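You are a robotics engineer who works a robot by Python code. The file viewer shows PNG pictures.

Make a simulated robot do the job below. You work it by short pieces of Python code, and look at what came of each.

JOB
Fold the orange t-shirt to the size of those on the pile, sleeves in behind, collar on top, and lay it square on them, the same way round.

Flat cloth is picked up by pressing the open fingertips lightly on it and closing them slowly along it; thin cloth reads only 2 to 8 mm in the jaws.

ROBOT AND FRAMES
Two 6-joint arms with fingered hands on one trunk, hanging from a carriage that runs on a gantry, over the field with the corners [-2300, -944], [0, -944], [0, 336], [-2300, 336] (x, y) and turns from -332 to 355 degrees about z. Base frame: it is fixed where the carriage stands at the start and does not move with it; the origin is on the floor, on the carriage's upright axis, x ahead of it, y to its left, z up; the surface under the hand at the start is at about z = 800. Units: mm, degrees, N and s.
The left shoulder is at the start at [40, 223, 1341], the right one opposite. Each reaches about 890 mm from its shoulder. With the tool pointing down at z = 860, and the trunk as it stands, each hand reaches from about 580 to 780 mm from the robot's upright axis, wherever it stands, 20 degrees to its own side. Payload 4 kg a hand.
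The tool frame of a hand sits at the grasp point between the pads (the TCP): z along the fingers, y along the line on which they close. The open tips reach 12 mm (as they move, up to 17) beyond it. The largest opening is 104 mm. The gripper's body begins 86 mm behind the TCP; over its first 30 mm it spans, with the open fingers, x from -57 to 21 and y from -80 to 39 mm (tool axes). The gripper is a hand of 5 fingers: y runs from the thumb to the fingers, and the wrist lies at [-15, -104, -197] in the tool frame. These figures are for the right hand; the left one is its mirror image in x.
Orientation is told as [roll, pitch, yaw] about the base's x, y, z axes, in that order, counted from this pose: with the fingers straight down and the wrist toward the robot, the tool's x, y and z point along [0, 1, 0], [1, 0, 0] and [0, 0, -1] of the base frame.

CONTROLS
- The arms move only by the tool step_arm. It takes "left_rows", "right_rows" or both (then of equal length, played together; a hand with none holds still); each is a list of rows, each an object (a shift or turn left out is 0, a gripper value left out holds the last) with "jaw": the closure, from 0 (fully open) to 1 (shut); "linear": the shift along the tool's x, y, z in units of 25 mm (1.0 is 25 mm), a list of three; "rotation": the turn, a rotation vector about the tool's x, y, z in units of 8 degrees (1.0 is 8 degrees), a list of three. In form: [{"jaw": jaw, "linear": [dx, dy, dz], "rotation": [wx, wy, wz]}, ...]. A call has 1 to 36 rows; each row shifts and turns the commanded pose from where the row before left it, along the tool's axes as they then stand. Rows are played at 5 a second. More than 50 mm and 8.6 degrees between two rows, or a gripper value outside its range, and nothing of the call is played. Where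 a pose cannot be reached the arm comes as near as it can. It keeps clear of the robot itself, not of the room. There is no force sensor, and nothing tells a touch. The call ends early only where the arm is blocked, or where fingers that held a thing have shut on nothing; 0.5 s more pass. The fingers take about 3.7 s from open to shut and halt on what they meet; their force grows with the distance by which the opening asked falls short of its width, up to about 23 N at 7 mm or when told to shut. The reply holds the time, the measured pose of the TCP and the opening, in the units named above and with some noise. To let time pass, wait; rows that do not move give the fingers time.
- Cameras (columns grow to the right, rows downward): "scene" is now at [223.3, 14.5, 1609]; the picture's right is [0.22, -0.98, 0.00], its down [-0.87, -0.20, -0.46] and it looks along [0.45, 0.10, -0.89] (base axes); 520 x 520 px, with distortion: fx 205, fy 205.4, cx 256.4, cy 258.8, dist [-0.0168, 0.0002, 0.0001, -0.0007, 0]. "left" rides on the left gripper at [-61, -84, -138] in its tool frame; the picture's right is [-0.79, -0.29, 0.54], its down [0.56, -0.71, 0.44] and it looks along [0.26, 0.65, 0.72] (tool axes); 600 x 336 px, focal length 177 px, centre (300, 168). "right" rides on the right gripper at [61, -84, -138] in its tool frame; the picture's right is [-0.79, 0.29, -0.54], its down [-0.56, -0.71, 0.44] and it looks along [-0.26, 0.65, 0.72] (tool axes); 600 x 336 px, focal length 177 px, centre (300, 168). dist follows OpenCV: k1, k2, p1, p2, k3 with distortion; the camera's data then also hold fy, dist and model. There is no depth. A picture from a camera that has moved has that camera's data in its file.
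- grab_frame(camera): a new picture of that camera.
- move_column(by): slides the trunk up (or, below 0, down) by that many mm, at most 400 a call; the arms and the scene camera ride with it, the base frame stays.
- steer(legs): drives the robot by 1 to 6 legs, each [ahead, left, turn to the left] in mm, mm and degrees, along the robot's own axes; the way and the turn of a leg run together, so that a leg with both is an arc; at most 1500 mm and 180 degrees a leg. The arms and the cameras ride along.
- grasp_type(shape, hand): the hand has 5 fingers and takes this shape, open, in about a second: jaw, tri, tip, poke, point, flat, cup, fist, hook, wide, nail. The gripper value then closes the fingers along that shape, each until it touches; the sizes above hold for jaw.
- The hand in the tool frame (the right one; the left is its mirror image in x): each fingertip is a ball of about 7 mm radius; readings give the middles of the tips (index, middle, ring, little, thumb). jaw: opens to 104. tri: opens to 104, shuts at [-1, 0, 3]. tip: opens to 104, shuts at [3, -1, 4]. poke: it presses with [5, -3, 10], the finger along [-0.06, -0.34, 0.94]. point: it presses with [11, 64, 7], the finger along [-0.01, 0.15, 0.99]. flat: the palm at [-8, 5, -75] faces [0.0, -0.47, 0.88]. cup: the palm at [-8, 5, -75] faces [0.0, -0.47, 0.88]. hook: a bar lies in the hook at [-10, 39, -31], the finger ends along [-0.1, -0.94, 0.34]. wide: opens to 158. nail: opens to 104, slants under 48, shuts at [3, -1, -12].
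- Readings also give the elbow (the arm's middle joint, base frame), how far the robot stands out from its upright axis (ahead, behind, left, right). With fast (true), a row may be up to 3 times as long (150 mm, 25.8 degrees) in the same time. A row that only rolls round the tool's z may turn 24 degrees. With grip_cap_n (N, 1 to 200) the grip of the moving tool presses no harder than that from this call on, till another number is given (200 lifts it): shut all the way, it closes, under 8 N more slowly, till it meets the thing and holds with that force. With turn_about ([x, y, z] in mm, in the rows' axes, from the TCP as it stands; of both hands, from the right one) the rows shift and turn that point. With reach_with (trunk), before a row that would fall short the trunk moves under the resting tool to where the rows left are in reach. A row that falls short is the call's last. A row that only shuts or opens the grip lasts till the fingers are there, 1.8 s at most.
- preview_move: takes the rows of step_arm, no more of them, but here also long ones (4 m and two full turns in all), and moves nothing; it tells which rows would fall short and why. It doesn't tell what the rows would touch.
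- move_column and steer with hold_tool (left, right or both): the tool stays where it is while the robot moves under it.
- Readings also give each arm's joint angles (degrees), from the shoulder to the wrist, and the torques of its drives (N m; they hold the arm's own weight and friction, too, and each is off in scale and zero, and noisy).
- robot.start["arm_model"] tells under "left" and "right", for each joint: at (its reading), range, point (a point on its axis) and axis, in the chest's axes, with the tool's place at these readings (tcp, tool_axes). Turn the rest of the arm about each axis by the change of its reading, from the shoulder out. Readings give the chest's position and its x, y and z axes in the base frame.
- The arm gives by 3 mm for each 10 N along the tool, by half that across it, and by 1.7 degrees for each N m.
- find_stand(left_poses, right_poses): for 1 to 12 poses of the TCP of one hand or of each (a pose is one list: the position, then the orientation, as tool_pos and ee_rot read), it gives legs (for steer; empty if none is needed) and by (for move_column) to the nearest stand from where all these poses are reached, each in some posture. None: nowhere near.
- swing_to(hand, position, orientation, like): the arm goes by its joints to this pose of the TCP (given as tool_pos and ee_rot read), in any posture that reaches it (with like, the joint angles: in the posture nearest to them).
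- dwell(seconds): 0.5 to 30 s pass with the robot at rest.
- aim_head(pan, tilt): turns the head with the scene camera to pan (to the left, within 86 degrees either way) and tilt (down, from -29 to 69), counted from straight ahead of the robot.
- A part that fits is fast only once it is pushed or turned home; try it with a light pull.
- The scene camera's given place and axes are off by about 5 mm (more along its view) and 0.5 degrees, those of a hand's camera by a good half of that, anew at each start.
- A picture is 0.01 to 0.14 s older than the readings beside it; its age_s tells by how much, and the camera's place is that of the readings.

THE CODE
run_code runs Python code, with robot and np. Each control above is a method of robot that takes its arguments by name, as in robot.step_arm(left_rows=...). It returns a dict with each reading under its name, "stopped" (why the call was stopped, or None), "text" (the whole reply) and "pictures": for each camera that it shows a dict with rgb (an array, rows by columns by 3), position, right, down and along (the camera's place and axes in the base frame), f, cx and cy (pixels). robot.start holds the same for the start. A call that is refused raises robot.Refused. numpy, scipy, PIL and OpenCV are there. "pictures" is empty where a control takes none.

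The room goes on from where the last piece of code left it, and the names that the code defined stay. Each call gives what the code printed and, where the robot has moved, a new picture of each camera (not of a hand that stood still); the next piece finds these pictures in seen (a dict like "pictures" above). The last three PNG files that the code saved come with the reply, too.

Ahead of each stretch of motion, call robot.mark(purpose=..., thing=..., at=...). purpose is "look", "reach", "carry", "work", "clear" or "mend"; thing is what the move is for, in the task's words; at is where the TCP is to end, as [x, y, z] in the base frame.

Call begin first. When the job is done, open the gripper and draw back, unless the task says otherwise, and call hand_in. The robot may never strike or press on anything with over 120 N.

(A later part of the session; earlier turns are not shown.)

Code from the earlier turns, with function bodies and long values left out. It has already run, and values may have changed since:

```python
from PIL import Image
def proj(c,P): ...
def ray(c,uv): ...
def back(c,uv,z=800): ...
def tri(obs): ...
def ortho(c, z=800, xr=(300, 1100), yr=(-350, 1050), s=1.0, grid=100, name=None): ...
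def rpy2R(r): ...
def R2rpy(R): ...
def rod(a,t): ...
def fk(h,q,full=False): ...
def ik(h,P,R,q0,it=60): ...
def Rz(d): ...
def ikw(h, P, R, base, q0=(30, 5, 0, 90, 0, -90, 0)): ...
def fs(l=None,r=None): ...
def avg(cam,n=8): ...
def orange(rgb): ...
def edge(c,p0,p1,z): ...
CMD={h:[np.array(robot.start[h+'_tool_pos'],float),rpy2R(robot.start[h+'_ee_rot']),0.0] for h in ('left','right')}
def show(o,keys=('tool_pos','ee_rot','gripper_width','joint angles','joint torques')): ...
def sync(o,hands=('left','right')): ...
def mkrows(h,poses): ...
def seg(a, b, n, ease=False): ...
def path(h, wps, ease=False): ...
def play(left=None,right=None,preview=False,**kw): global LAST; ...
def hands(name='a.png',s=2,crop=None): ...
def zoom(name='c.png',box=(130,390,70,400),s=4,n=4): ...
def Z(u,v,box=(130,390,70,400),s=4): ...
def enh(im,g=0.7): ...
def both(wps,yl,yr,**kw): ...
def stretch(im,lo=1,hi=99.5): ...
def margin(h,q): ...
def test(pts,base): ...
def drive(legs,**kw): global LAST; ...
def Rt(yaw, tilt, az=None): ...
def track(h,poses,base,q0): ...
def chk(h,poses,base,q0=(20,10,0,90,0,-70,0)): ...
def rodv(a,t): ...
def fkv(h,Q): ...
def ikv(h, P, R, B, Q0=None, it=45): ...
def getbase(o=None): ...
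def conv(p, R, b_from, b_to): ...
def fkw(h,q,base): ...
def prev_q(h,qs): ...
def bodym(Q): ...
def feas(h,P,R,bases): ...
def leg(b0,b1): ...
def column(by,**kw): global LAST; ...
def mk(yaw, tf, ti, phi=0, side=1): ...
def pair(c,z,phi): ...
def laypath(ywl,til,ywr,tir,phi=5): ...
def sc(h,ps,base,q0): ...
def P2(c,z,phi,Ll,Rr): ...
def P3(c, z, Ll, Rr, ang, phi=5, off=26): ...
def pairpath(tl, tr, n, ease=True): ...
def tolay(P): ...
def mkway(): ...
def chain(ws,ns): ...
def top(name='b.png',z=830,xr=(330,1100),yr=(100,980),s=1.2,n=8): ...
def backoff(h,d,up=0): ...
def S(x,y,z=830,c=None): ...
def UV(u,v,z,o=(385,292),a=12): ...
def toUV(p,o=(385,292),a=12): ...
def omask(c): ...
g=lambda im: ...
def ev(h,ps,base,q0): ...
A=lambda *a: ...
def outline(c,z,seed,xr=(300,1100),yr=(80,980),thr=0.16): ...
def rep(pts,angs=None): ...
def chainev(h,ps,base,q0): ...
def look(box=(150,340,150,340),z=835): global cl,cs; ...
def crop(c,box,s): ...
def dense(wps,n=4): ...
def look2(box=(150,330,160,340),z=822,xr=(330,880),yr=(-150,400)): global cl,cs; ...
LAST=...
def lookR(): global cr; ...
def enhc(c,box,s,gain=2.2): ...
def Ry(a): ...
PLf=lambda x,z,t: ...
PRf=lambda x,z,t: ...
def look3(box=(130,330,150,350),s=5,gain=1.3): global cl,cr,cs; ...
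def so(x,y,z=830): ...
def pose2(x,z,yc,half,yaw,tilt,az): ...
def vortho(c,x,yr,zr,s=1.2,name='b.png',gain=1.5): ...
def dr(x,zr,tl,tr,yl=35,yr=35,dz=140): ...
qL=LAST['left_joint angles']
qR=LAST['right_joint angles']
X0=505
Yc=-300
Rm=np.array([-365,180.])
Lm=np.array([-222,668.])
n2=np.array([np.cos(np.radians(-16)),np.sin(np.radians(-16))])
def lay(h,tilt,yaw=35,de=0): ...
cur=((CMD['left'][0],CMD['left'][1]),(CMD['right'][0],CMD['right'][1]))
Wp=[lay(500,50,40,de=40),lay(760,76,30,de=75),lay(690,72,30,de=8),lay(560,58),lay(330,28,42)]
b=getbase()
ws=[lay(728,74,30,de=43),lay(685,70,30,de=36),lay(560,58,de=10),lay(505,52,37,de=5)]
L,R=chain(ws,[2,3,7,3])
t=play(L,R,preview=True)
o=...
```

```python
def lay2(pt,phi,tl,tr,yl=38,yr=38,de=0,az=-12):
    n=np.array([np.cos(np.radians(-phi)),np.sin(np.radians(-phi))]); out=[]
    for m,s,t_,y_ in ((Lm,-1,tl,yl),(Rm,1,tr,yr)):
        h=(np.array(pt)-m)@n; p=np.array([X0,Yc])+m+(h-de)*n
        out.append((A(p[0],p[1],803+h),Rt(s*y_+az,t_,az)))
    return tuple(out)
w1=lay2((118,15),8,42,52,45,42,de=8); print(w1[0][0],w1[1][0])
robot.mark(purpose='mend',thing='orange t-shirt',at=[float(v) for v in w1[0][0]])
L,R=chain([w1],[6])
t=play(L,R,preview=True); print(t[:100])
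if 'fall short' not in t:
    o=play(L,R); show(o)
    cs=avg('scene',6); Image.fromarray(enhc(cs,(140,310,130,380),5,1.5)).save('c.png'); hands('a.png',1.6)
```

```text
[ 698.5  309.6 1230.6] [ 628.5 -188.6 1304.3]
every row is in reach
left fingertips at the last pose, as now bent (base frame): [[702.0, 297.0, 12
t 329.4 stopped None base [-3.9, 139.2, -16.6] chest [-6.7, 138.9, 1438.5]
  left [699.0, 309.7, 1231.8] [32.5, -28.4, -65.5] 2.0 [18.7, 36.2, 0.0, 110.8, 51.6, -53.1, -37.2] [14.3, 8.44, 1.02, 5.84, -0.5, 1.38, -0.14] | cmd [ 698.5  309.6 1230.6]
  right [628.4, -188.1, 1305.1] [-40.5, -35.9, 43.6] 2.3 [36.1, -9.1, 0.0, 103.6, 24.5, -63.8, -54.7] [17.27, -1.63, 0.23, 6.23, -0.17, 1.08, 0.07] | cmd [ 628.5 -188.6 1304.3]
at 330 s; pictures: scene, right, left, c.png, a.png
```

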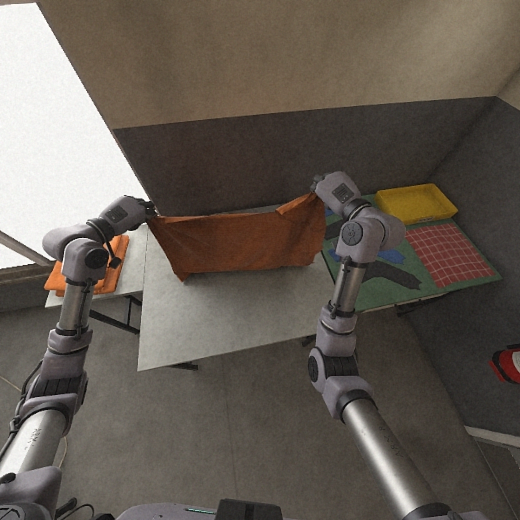

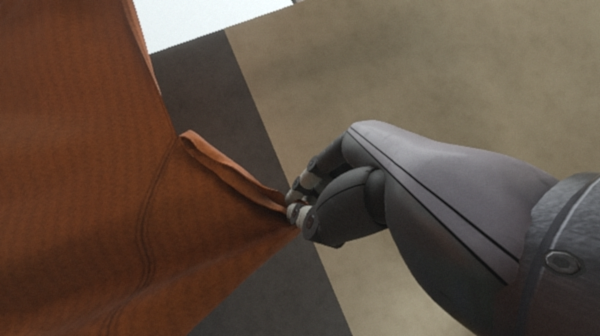

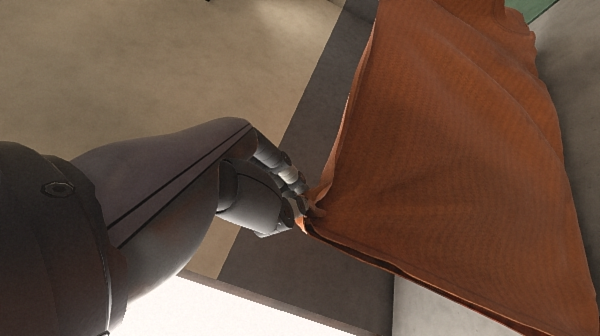

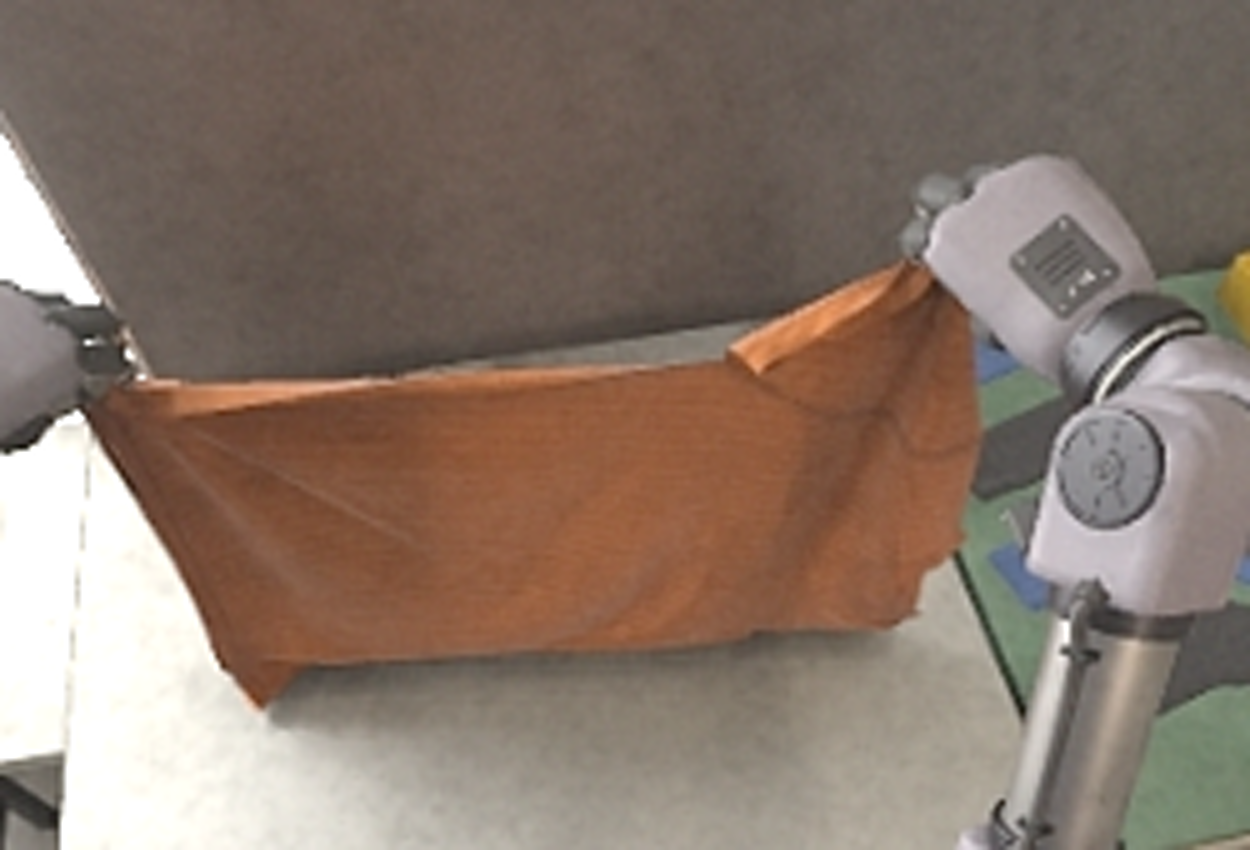

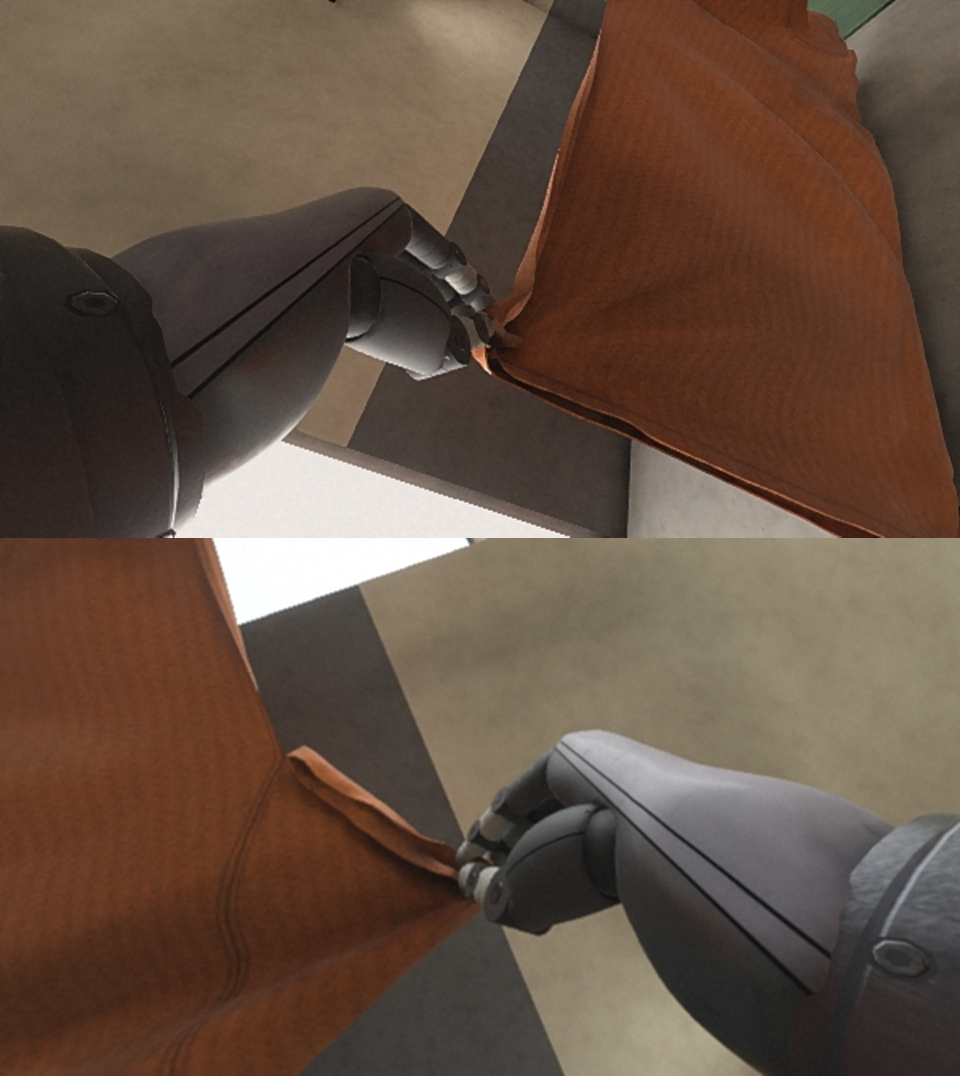

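```python
ws=[lay2((40,10),14,40,42,45,42,de=10,az=-14),lay2((-60,0),15,28,30,45,45,de=12,az=-14)]
print([(w[0][0],w[1][0]) for w in ws])
robot.mark(purpose='mend',thing='orange t-shirt',at=[float(v) for v in ws[-1][1][0]])
L,R=chain(ws,[5,6])
t=play(L,R,preview=True); print(t[:100])
if 'fall short' not in t:
    o=play(L,R); show(o)
    cs=avg('scene',6); Image.fromarray(enhc(cs,(170,330,130,380),5,1.4)).save('c.png'); hands('a.png',1.6)
```

```text
[(array([ 674.4,  270.4, 1216.4]), array([ 551.5, -222.6, 1237.1])), (array([ 589.6,  285.9, 1132.4]), array([ 458. , -205.2, 1144.2]))]
every row is in reach
left fingertips at the last pose, as now bent (base frame): [[592.0, 273.0, 11
t 332.7 stopped None base [-3.9, 139.2, -16.6] chest [-6.5, 138.9, 1438.6]
  left [590.2, 286.4, 1132.9] [20.6, -19.3, -62.2] 2.0 [2.4, 33.0, 0.0, 123.2, 45.1, -60.3, -29.0] [9.92, 7.7, 0.63, 6.51, -0.52, 1.4, -0.04] | cmd [ 589.6  285.9 1132.4]
  right [458.7, -205.2, 1145.0] [-22.2, -20.9, 35.1] 2.3 [10.7, 2.8, 0.0, 124.3, 30.2, -78.2, -44.6] [10.53, 1.18, 0.2, 6.1, -0.27, 0.97, 0.03] | cmd [ 458.  -205.2 1144.2]
at 333 s; pictures: scene, right, left, c.png, a.png
```

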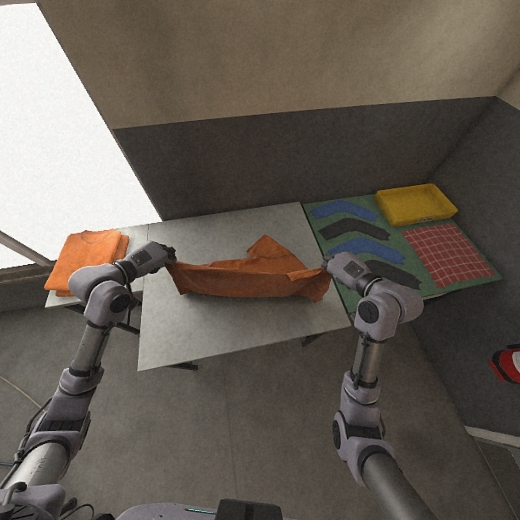

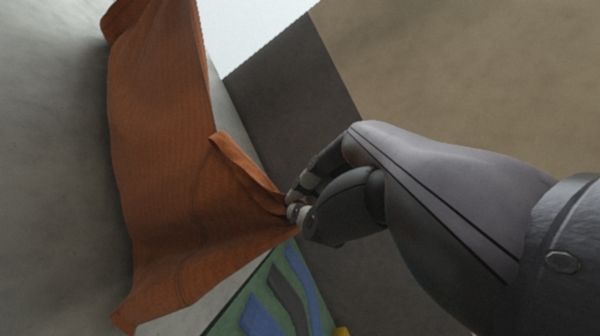

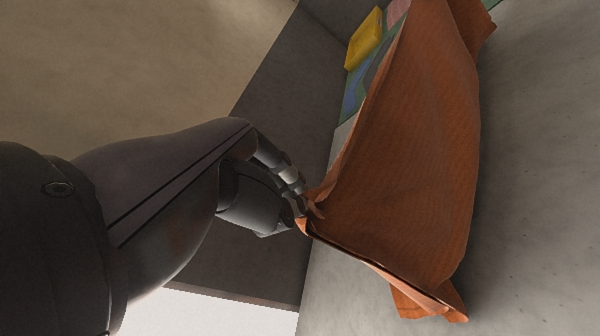

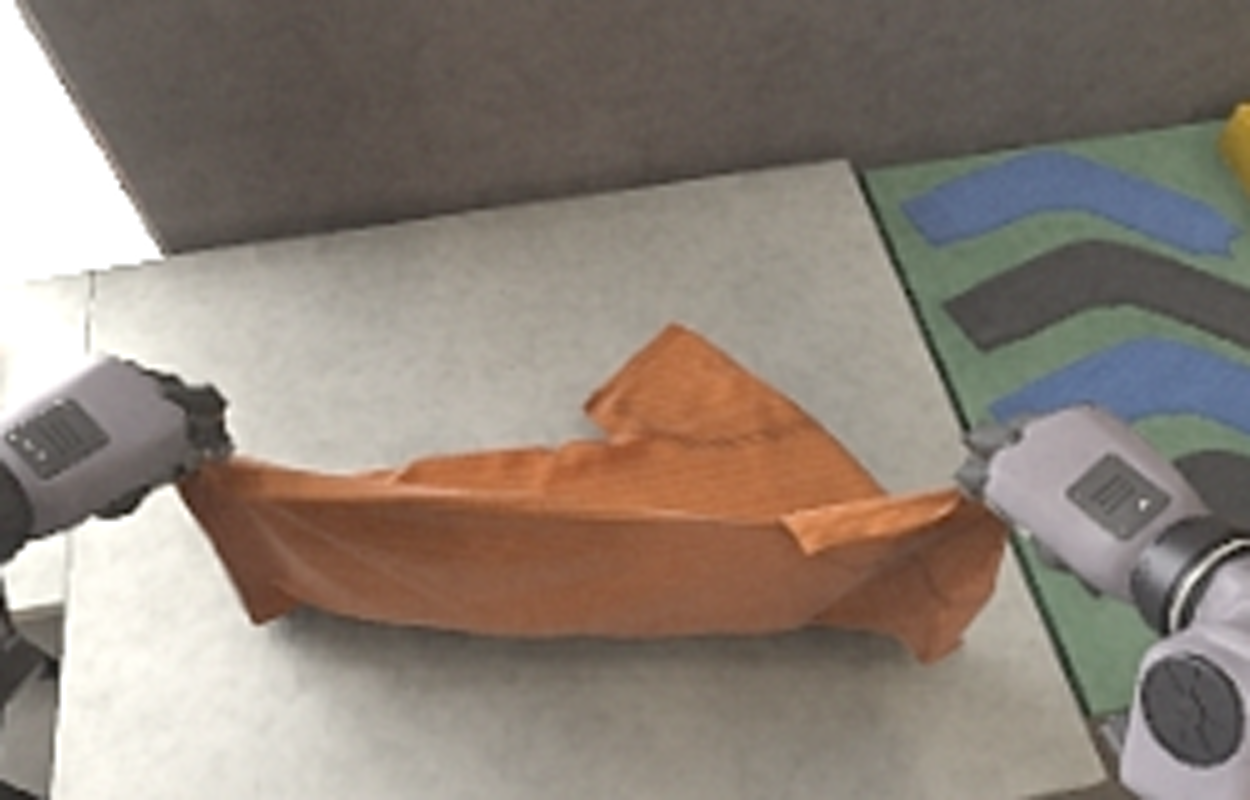

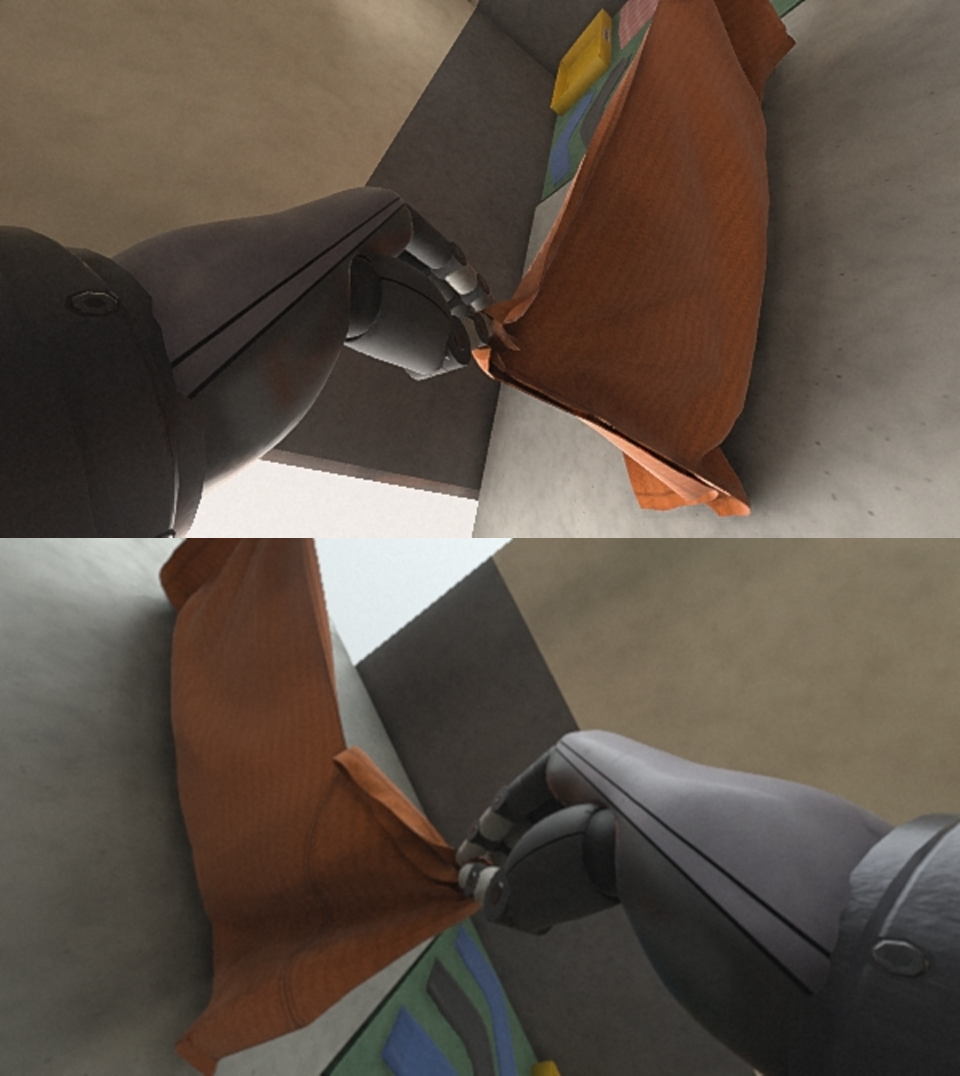

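```python
print('far sleeve tip',back(cs,(130+675/5,170+323/5),803),'armpit',back(cs,(130+608/5,170+438/5),804),'shoulder tip',back(cs,(130+818/5,170+430/5),804))
ws=[lay2((-85,0),7,15,22,48,45,de=12,az=-10),lay2((-100,0),0,5,15,48,45,de=12,az=-5)]
print([(w[0][0],w[1][0]) for w in ws])
robot.mark(purpose='mend',thing='orange t-shirt',at=[float(v) for v in ws[-1][1][0]])
L,R=chain(ws,[6,6])
t=play(L,R,preview=True); print(t[:400])
```

```text
far sleeve tip [ 867.1 -104.8  803. ] armpit [738.2  -4.7 804. ] shoulder tip [ 703.5 -218.3  804. ]
[(array([ 486.9,  343. , 1020.4]), array([ 425.7, -155.1, 1102.8])), (array([393., 368., 925.]), array([ 393., -120., 1068.]))]
every row is in reach
left fingertips at the last pose, as now bent (base frame): [[396.0, 356.0, 921.0], [407.0, 367.0, 923.0], [415.0, 383.0, 926.0], [430.0, 392.0, 941.0], [393.0, 369.0, 926.0]]
right fingertips at the last pose, as now bent (base frame): [[397.0, -110.0, 1065.0], [407.0, -122.0, 1068.0], [411.0, -138.0, 1073.0], [419.0, -151.0, 1089.0], [391.0, -122.0, 1067.0]]
at 333 s; pictures: scene
```

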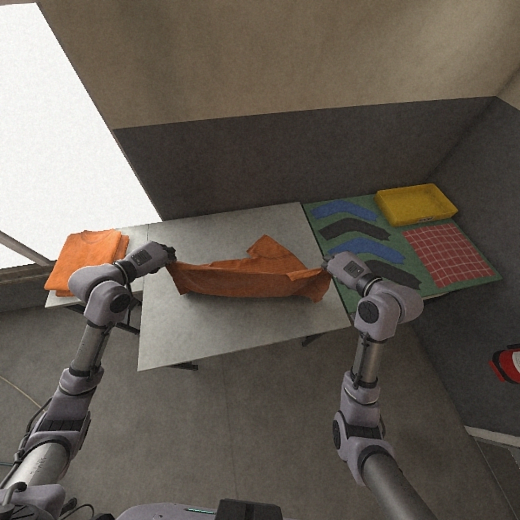

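```python
X0=492;Yc=-292
ws=[lay2((-85,0),7,15,22,48,45,de=0,az=-10),lay2((-100,0),0,5,15,48,45,de=0,az=-5)]
L,R=chain(ws,[6,6])
t=play(L,R,preview=True); print(t[:100])
if 'fall short' not in t:
    o=play(L,R); show(o)
    cs=avg('scene',8); Image.fromarray(enhc(cs,(210,370,130,380),5,1.3)).save('c.png'); hands('a.png',1.6); ortho(cs,z=804,xr=(300,950),yr=(-400,480),s=1.5,grid=50,name='b.png')
```

```text
right hand would fall short: row 10, 11, 12 (row 10: the arm would meet the robot's body; short by 4
at 335 s; pictures: scene
```

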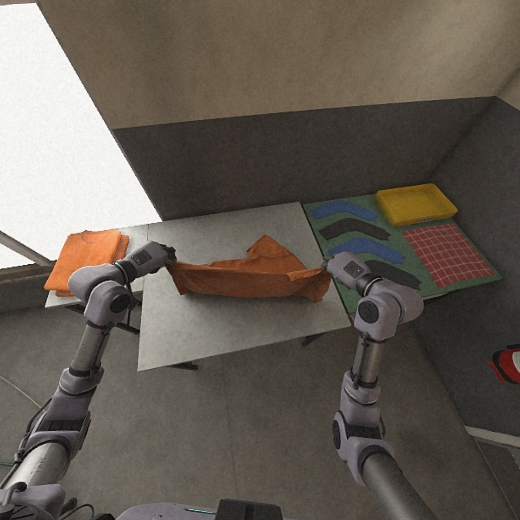

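```python
qL=LAST['left_joint angles'];qR=LAST['right_joint angles']
cur=((CMD['left'][0],CMD['left'][1]),(CMD['right'][0],CMD['right'][1]))
near=[cur]+ws+[((A(360,376,890),Rt(-48,0)),(A(360,-112,1035),Rt(45,10,0))),((A(420,376,865),Rt(-48,0)),(A(520,-112,975),Rt(45,15,0))),((A(445,376,825),Rt(-48,0)),(A(595,-112,830),Rt(45,25,0)))]
far=[((A(715,375,812),Rt(-30,20,0)),(A(840,-112,812),Rt(20,35,0))),((A(630,375,900),Rt(-30,10,0)),(A(630,-112,1030),Rt(30,20,0))),((A(535,375,825),Rt(-30,0)),(A(410,-112,835),Rt(45,0)))]
for base in ((-6,130,0,1438),(-6,130,0,1330),(-6,130,0,1280),(-6,160,0,1330),(-6,130,3,1330),(-50,130,0,1330)):
    print(base)
    for i,h in enumerate(('left','right')):
        m,Q,E=chainev(h,[cur[i]]+dense([w[i] for w in near],2),base,(qL,qR)[i]); m2,Q,E=chainev(h,[far[0][i]]+dense([w[i] for w in far],3),base,Q[-1]); print('  ',h,m.round(0),m2.round(0))
```

```text
(-6, 130, 0, 1438)
   left [12. 17. 23. 24. 26. 24. 23. 22. 21. 20. 19.] [-56. -16.  19.  17.  16.  15.  15.]
   right [ 9.  7.  5.  5.  5.  6.  6. 22. 20. 18. 19.] [-151.  -55.   18.   16.   17.   18.   19.]
(-6, 130, 0, 1330)
   left [16. 19. 18. 15. 14. 14. 15. 21. 24. 23. 22.] [22. 19. 18. 17. 16. 16. 15.]
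   right [-56. -10. -37. -45. -48. -51. -51.   9.  23.  20.  18.] [-82.  22.  18.  18.  18.  21.  22.]
(-6, 130, 0, 1280)
   left [14. 13. 15. 11.  8.  8.  8. 15. 21. 25. 23.] [21. 19. 18. 18. 17. 16. 16.]
   right [-47. -25. -59. -68. -72. -83. -91.   5.  22.  21.  19.] [-63.  21.  19.  20.  20.  22.  23.]
(-6, 160, 0, 1330)
   left [ 9. 11. 17. 15. 14. 14. 14. 18. 17. 16. 16.] [19. 16. 14. 13. 12. 11. 11.]
   right [-128.  -84.  -36.  -22.  -41.  -34.  -19.   10.   28.   26.   23.] [-95.  26.  22.  23.  25.  27.  29.]
(-6, 130, 3, 1330)
   left [11. 14. 18. 18. 17. 17. 17. 21. 19. 18. 17.] [21. 17. 15. 14. 13. 12. 12.]
   right [-102.  -69.  -36.  -53.  -70.  -70.  -57.    7.   24.   25.   22.] [-71.  24.  21.  22.  24.  26.  27.]
(-50, 130, 0, 1330)
   left [18. 20. 22. 24. 22. 22. 22. 24. 22. 21. 20.] [-25.  23.  21.  20.  18.  17.  16.]
   right [ 7.  5.  3.  2.  2.  1.  1. 18. 21. 19. 19.] [-122.  -24.   21.   20.   19.   19.   20.]
at 335 s; pictures: none, as the robot has not moved
```

```python
robot.mark(purpose='work',thing='orange t-shirt',at=[392,-112,1068])
b=getbase(); o=drive([leg(b,(-42,130,0))],hold_tool='both'); show(o)
L,R=chain(ws,[6,6])
t=play(L,R,preview=True); print(t[:100])
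if 'fall short' not in t:
    o=play(L,R); show(o)
    cs=avg('scene',8); Image.fromarray(enhc(cs,(210,370,150,400),5,1.3)).save('c.png'); hands('a.png',1.6); ortho(cs,z=804,xr=(300,950),yr=(-400,480),s=1.5,grid=50,name='b.png')
```

```text
t 337.8 stopped None base [-45.6, 131.2, -0.3] chest [-42.3, 130.3, 1438.5]
  left [590.3, 283.3, 1133.0] [20.5, -19.0, -62.6] 2.0 [26.7, 0.0, 0.0, 100.7, 36.8, -79.2, -56.4] [16.31, -1.29, 0.67, 8.08, -0.07, 1.21, -0.09] | cmd [ 590.3  283.3 1133. ]
  right [456.0, -207.0, 1144.3] [-21.9, -20.6, 34.8] 2.3 [-6.1, 36.4, 0.0, 130.2, 30.3, -55.4, -12.6] [7.43, 8.79, 0.22, 5.45, -1.03, 1.01, 0.0] | cmd [ 456.  -207.  1144.3]
every row is in reach
left fingertips at the last pose, as now bent (base frame): [[395.0, 364.0, 92
t 340.7 stopped None base [-45.7, 131.2, -0.3] chest [-42.3, 130.1, 1438.6]
  left [391.8, 376.2, 924.9] [3.8, -3.2, -53.1] 2.0 [-4.0, 13.2, 0.0, 107.8, 41.5, -73.9, -50.5] [9.2, 3.14, 0.75, 8.17, -0.27, 0.79, -0.12] | cmd [392. 376. 925.]
  right [392.3, -112.2, 1067.8] [-10.7, -10.8, 41.1] 2.0 [-7.0, 13.1, 0.0, 133.0, 30.5, -77.9, -30.1] [6.21, 2.97, 0.18, 6.68, -0.53, 0.75, 0.07] | cmd [ 392. -112. 1068.]
at 341 s; pictures: scene, right, left, c.png, a.png, b.png
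```

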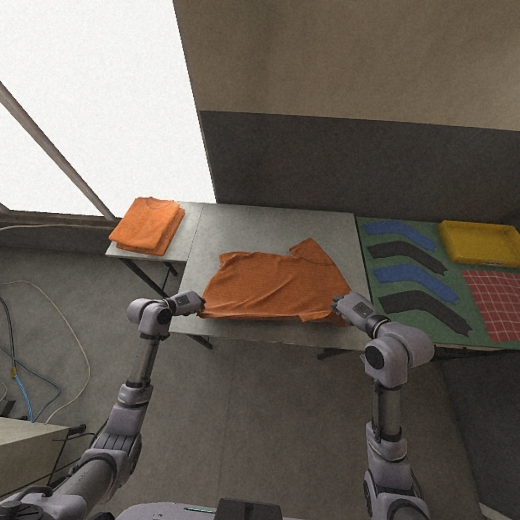

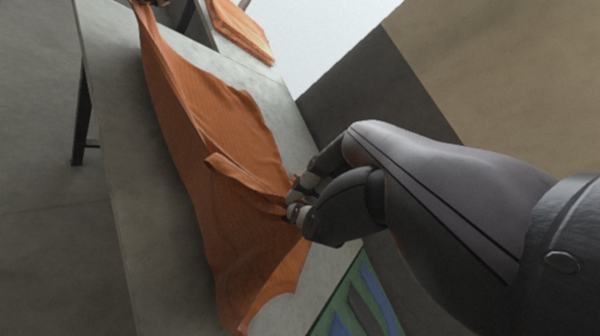

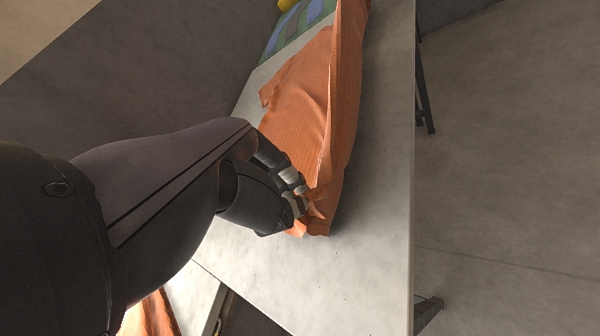

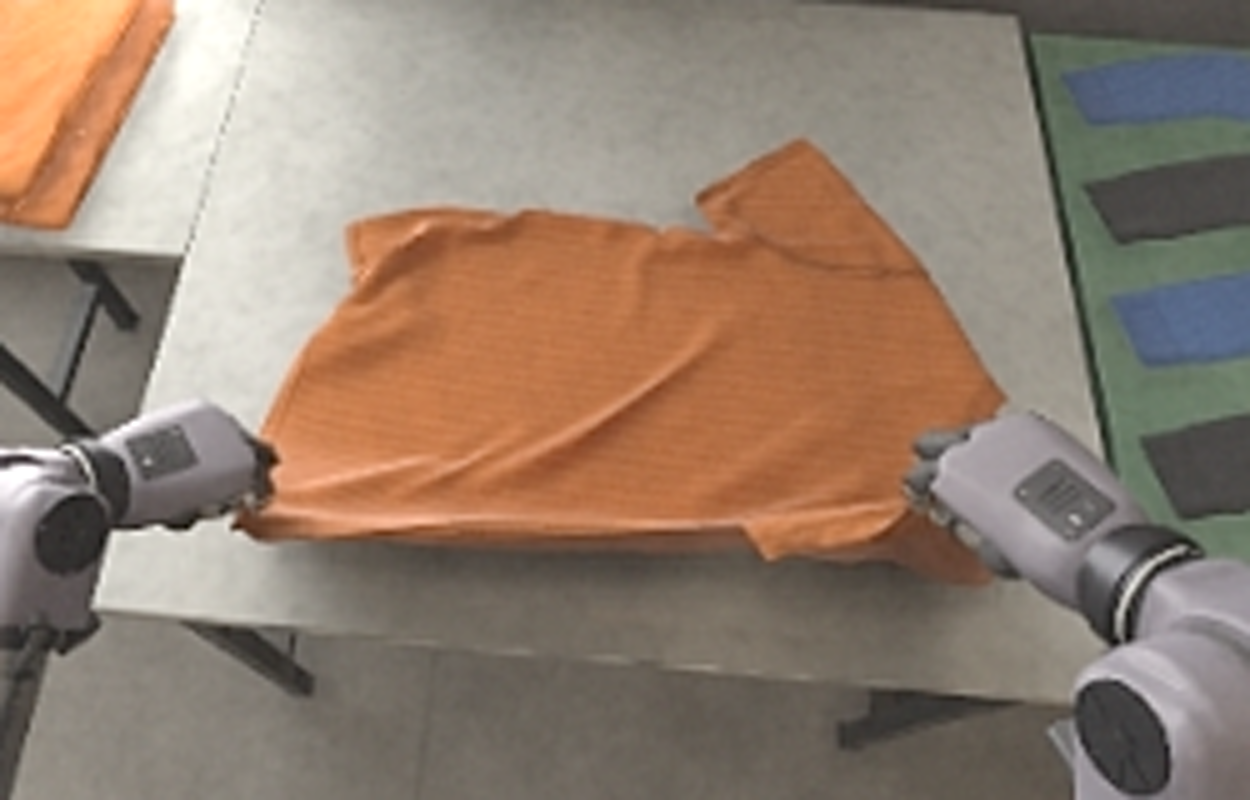

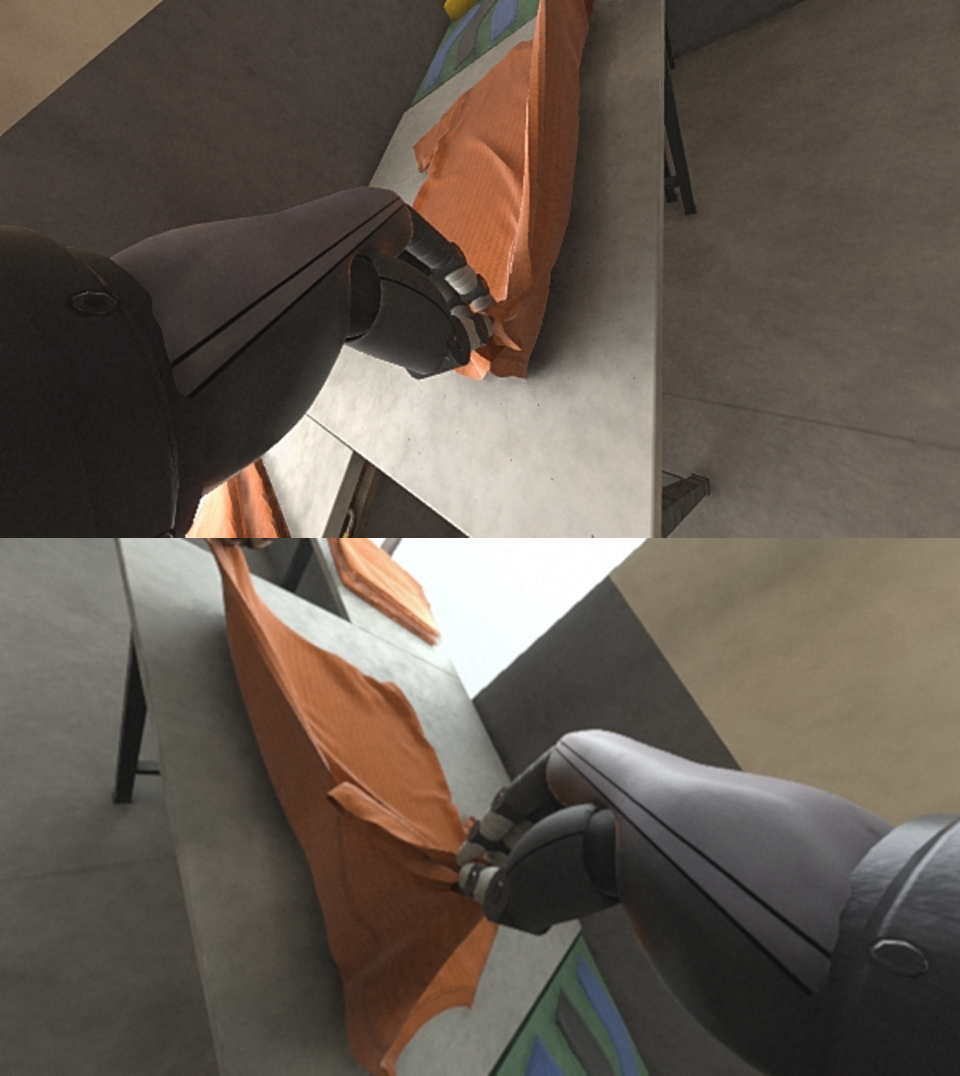

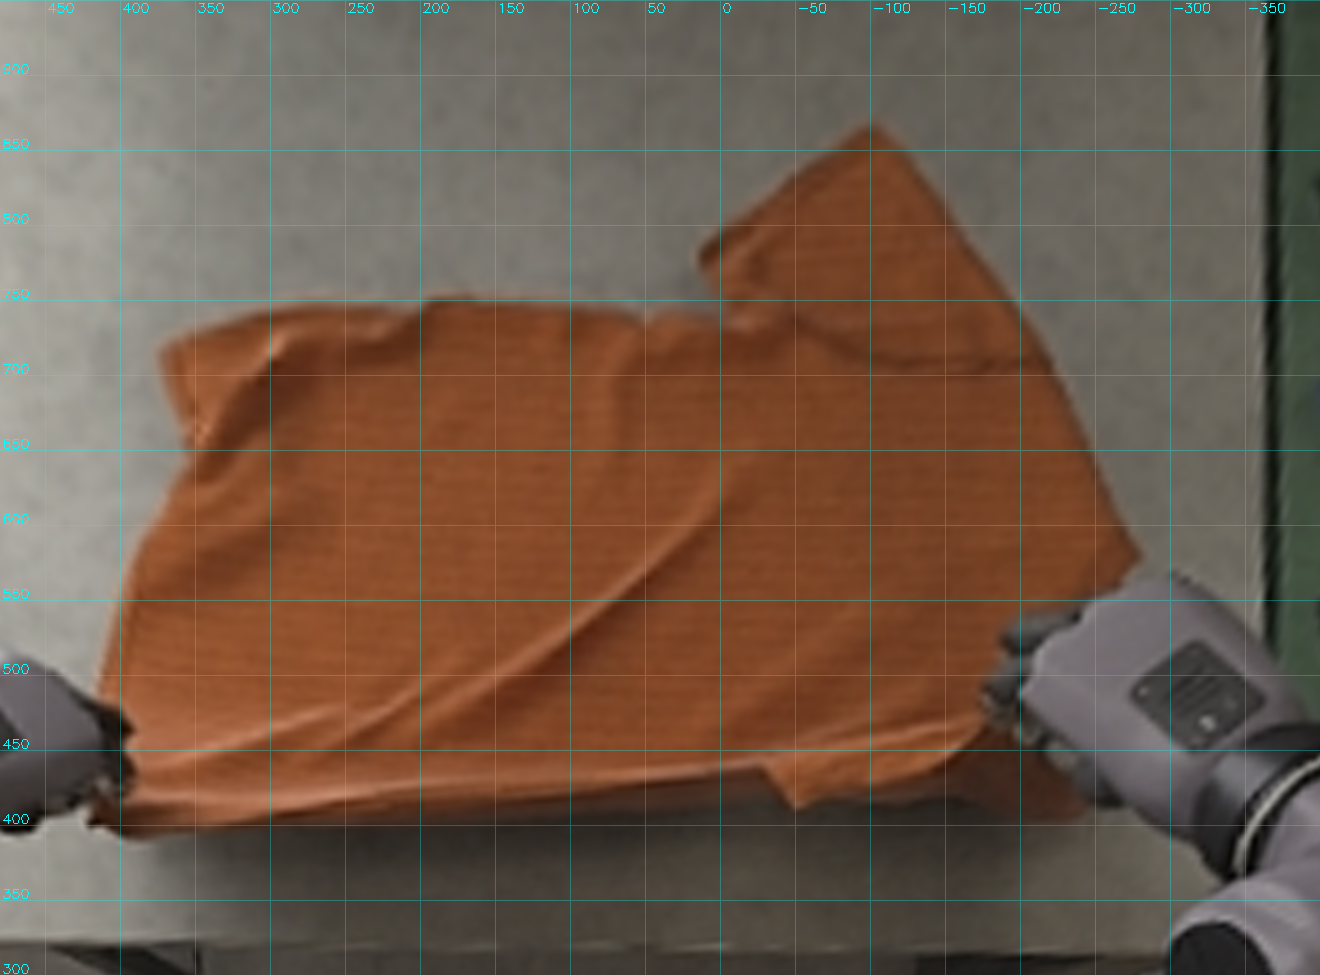

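```python
robot.mark(purpose='work',thing='orange t-shirt',at=[592,-106,830])
ws=[((A(388,380,878),Rt(-48,0)),(A(430,-108,1012),Rt(45,15,0))),
    ((A(417,382,858),Rt(-48,0)),(A(516,-106,958),Rt(45,18,0))),
    ((A(440,382,836),Rt(-48,0)),(A(572,-106,882),Rt(45,22,0))),
    ((A(450,382,824),Rt(-48,0)),(A(592,-106,830),Rt(45,25,0)))]
L,R=chain(ws,[4,4,4,3])
t=play(L,R,preview=True); print(t[:100])
if 'fall short' not in t:
    o=play(L,R); show(o)
    cs=avg('scene',8); Image.fromarray(enhc(cs,(210,370,150,400),5,1.3)).save('c.png'); hands('a.png',1.6); ortho(cs,z=810,xr=(300,950),yr=(-400,480),s=1.5,grid=50,name='b.png')
```

```text
every row is in reach
left fingertips at the last pose, as now bent (base frame): [[453.0, 370.0, 81
t 344.9 stopped None base [-45.7, 131.2, -0.3] chest [-42.5, 130.4, 1438.5]
  left [449.4, 382.2, 824.2] [0.2, -0.2, -48.0] 2.0 [10.3, 8.3, 0.0, 74.9, 39.4, -62.8, -58.9] [12.06, 2.18, 0.35, 7.79, -0.23, 0.71, -0.13] | cmd [450. 382. 824.]
  right [592.5, -106.0, 829.7] [-18.0, -17.4, 47.7] 2.0 [28.5, 6.2, 0.0, 44.1, 62.4, -35.6, -92.9] [15.51, 1.7, 0.31, 6.58, 0.08, 0.35, 0.02] | cmd [ 592. -106.  830.]
at 346 s; pictures: scene, right, left, c.png, a.png, b.png
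```

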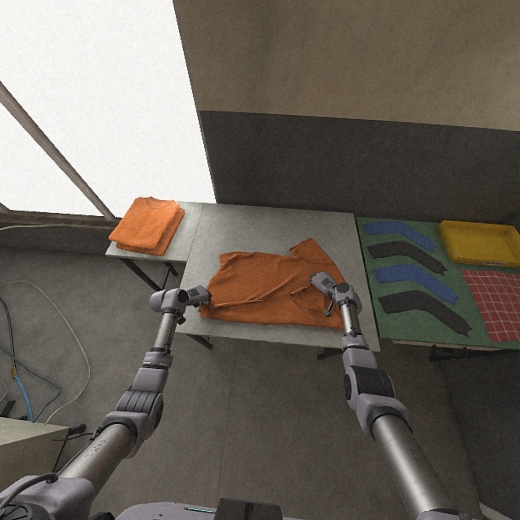

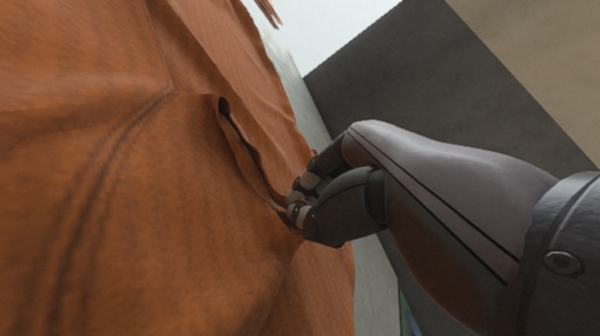

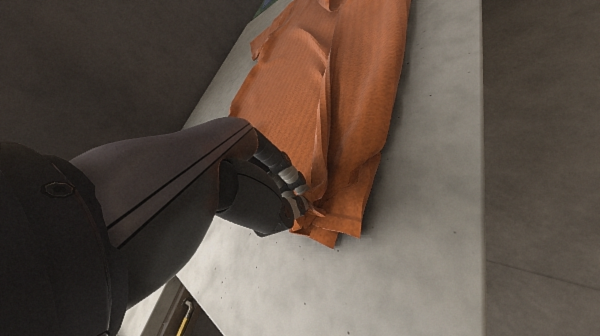

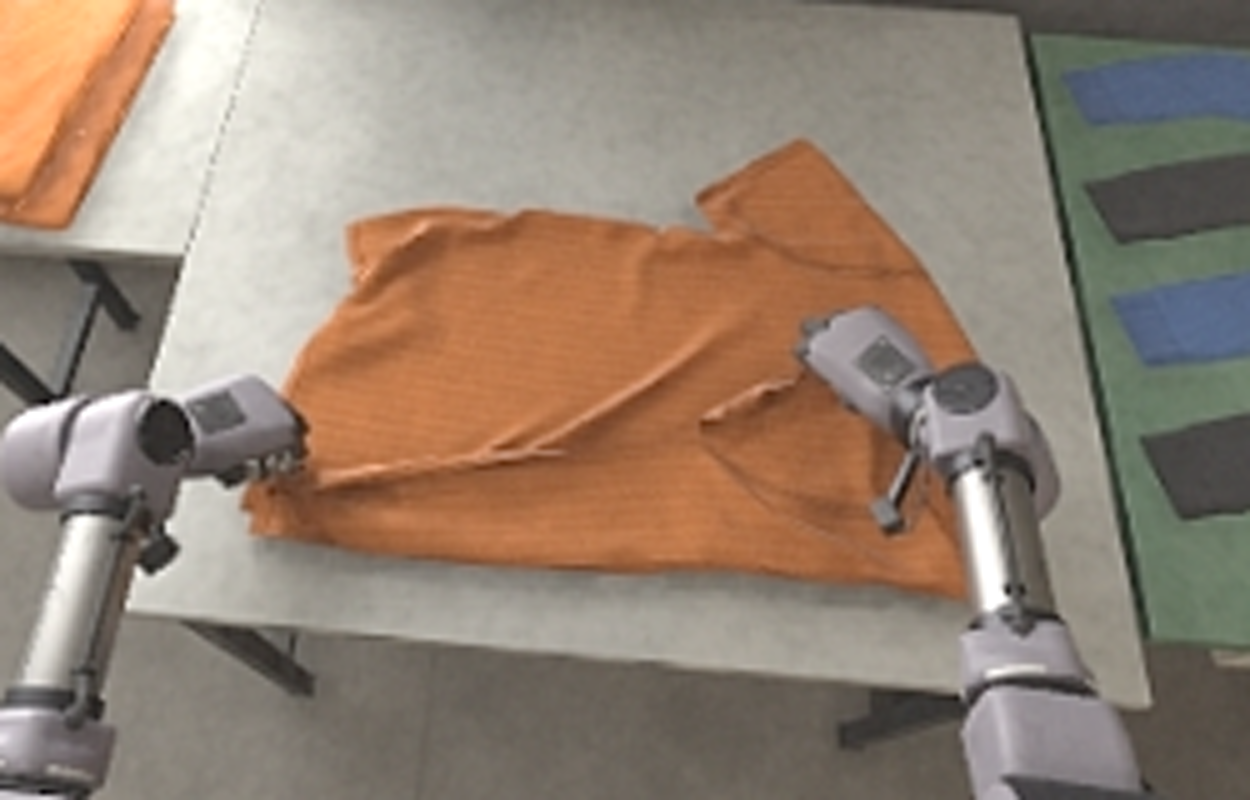

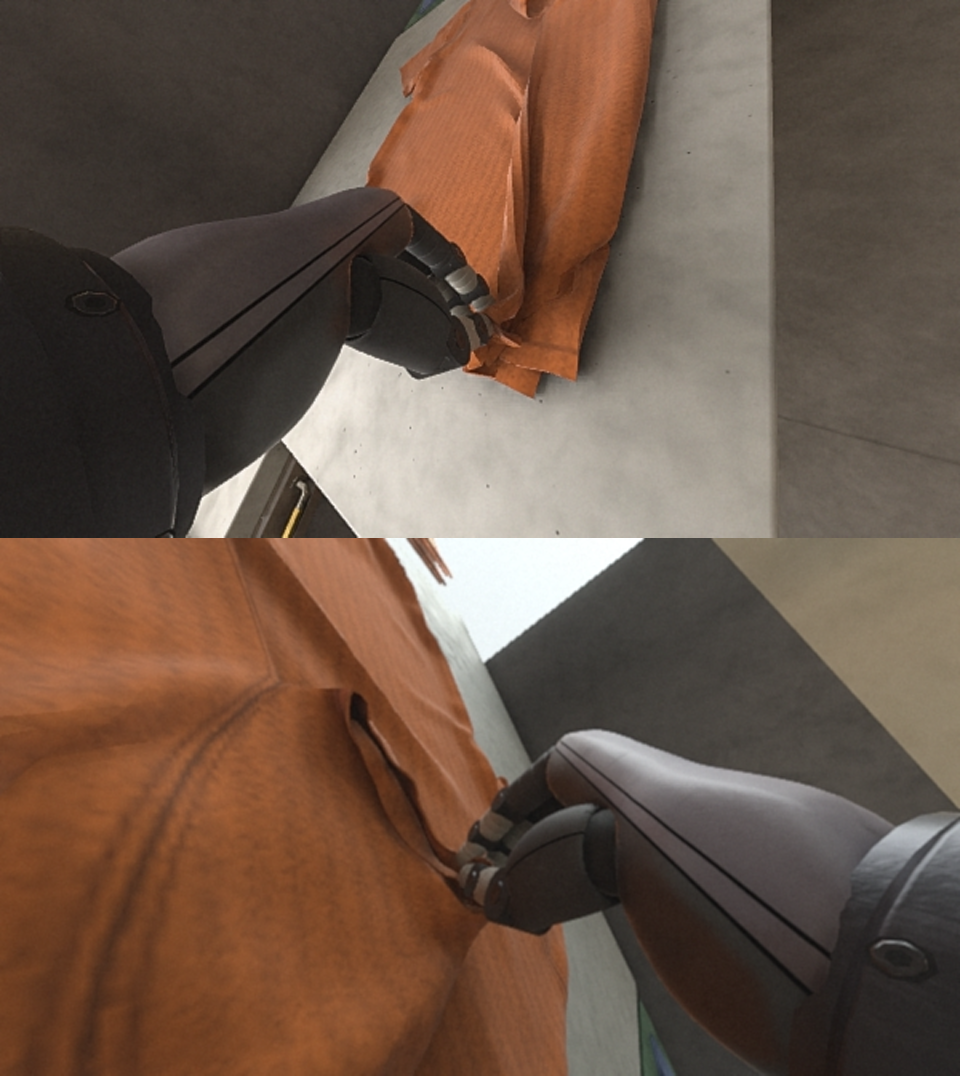

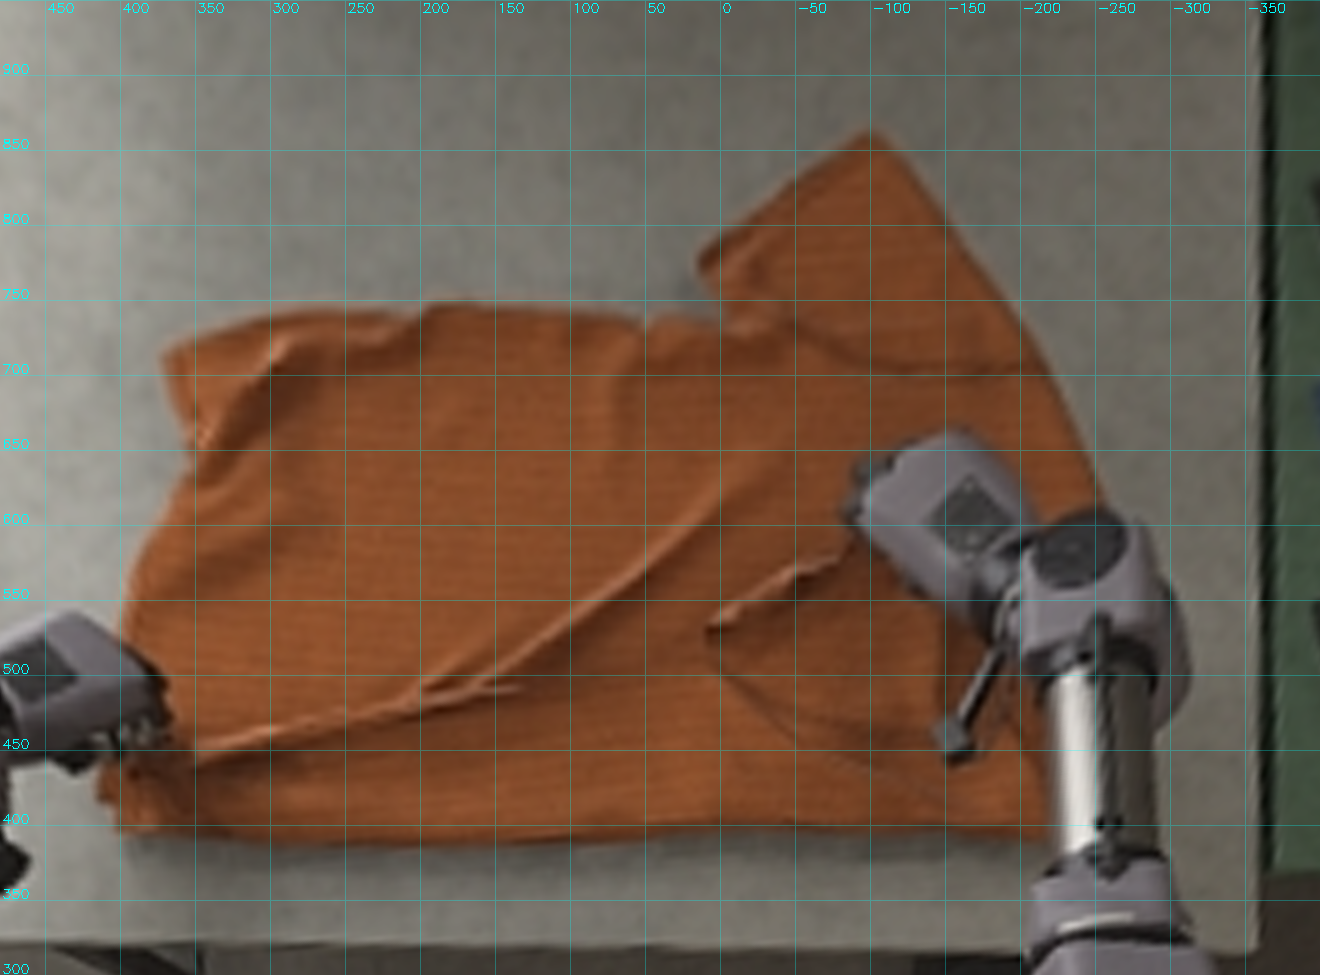

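```python
cl=avg('left',6); cr=avg('right',6); print(cl['position'],cr['position'],cs['position'])
o1=ortho(cl,z=815,xr=(310,620),yr=(-300,460),s=2.0,grid=25)
o2=ortho(cs,z=815,xr=(310,620),yr=(-300,460),s=2.0,grid=25)
Image.fromarray(np.vstack([o1,o2])).save('a.png')
Image.fromarray(enhc(cl,(100,280,260,440),6,1.2)).save('b.png')
```

```text
[347.6 403.9 961.1] [ 441.4 -122.8  911.5] [ 186.1  135.2 1710.1]
at 346 s; pictures: a.png, b.png
```

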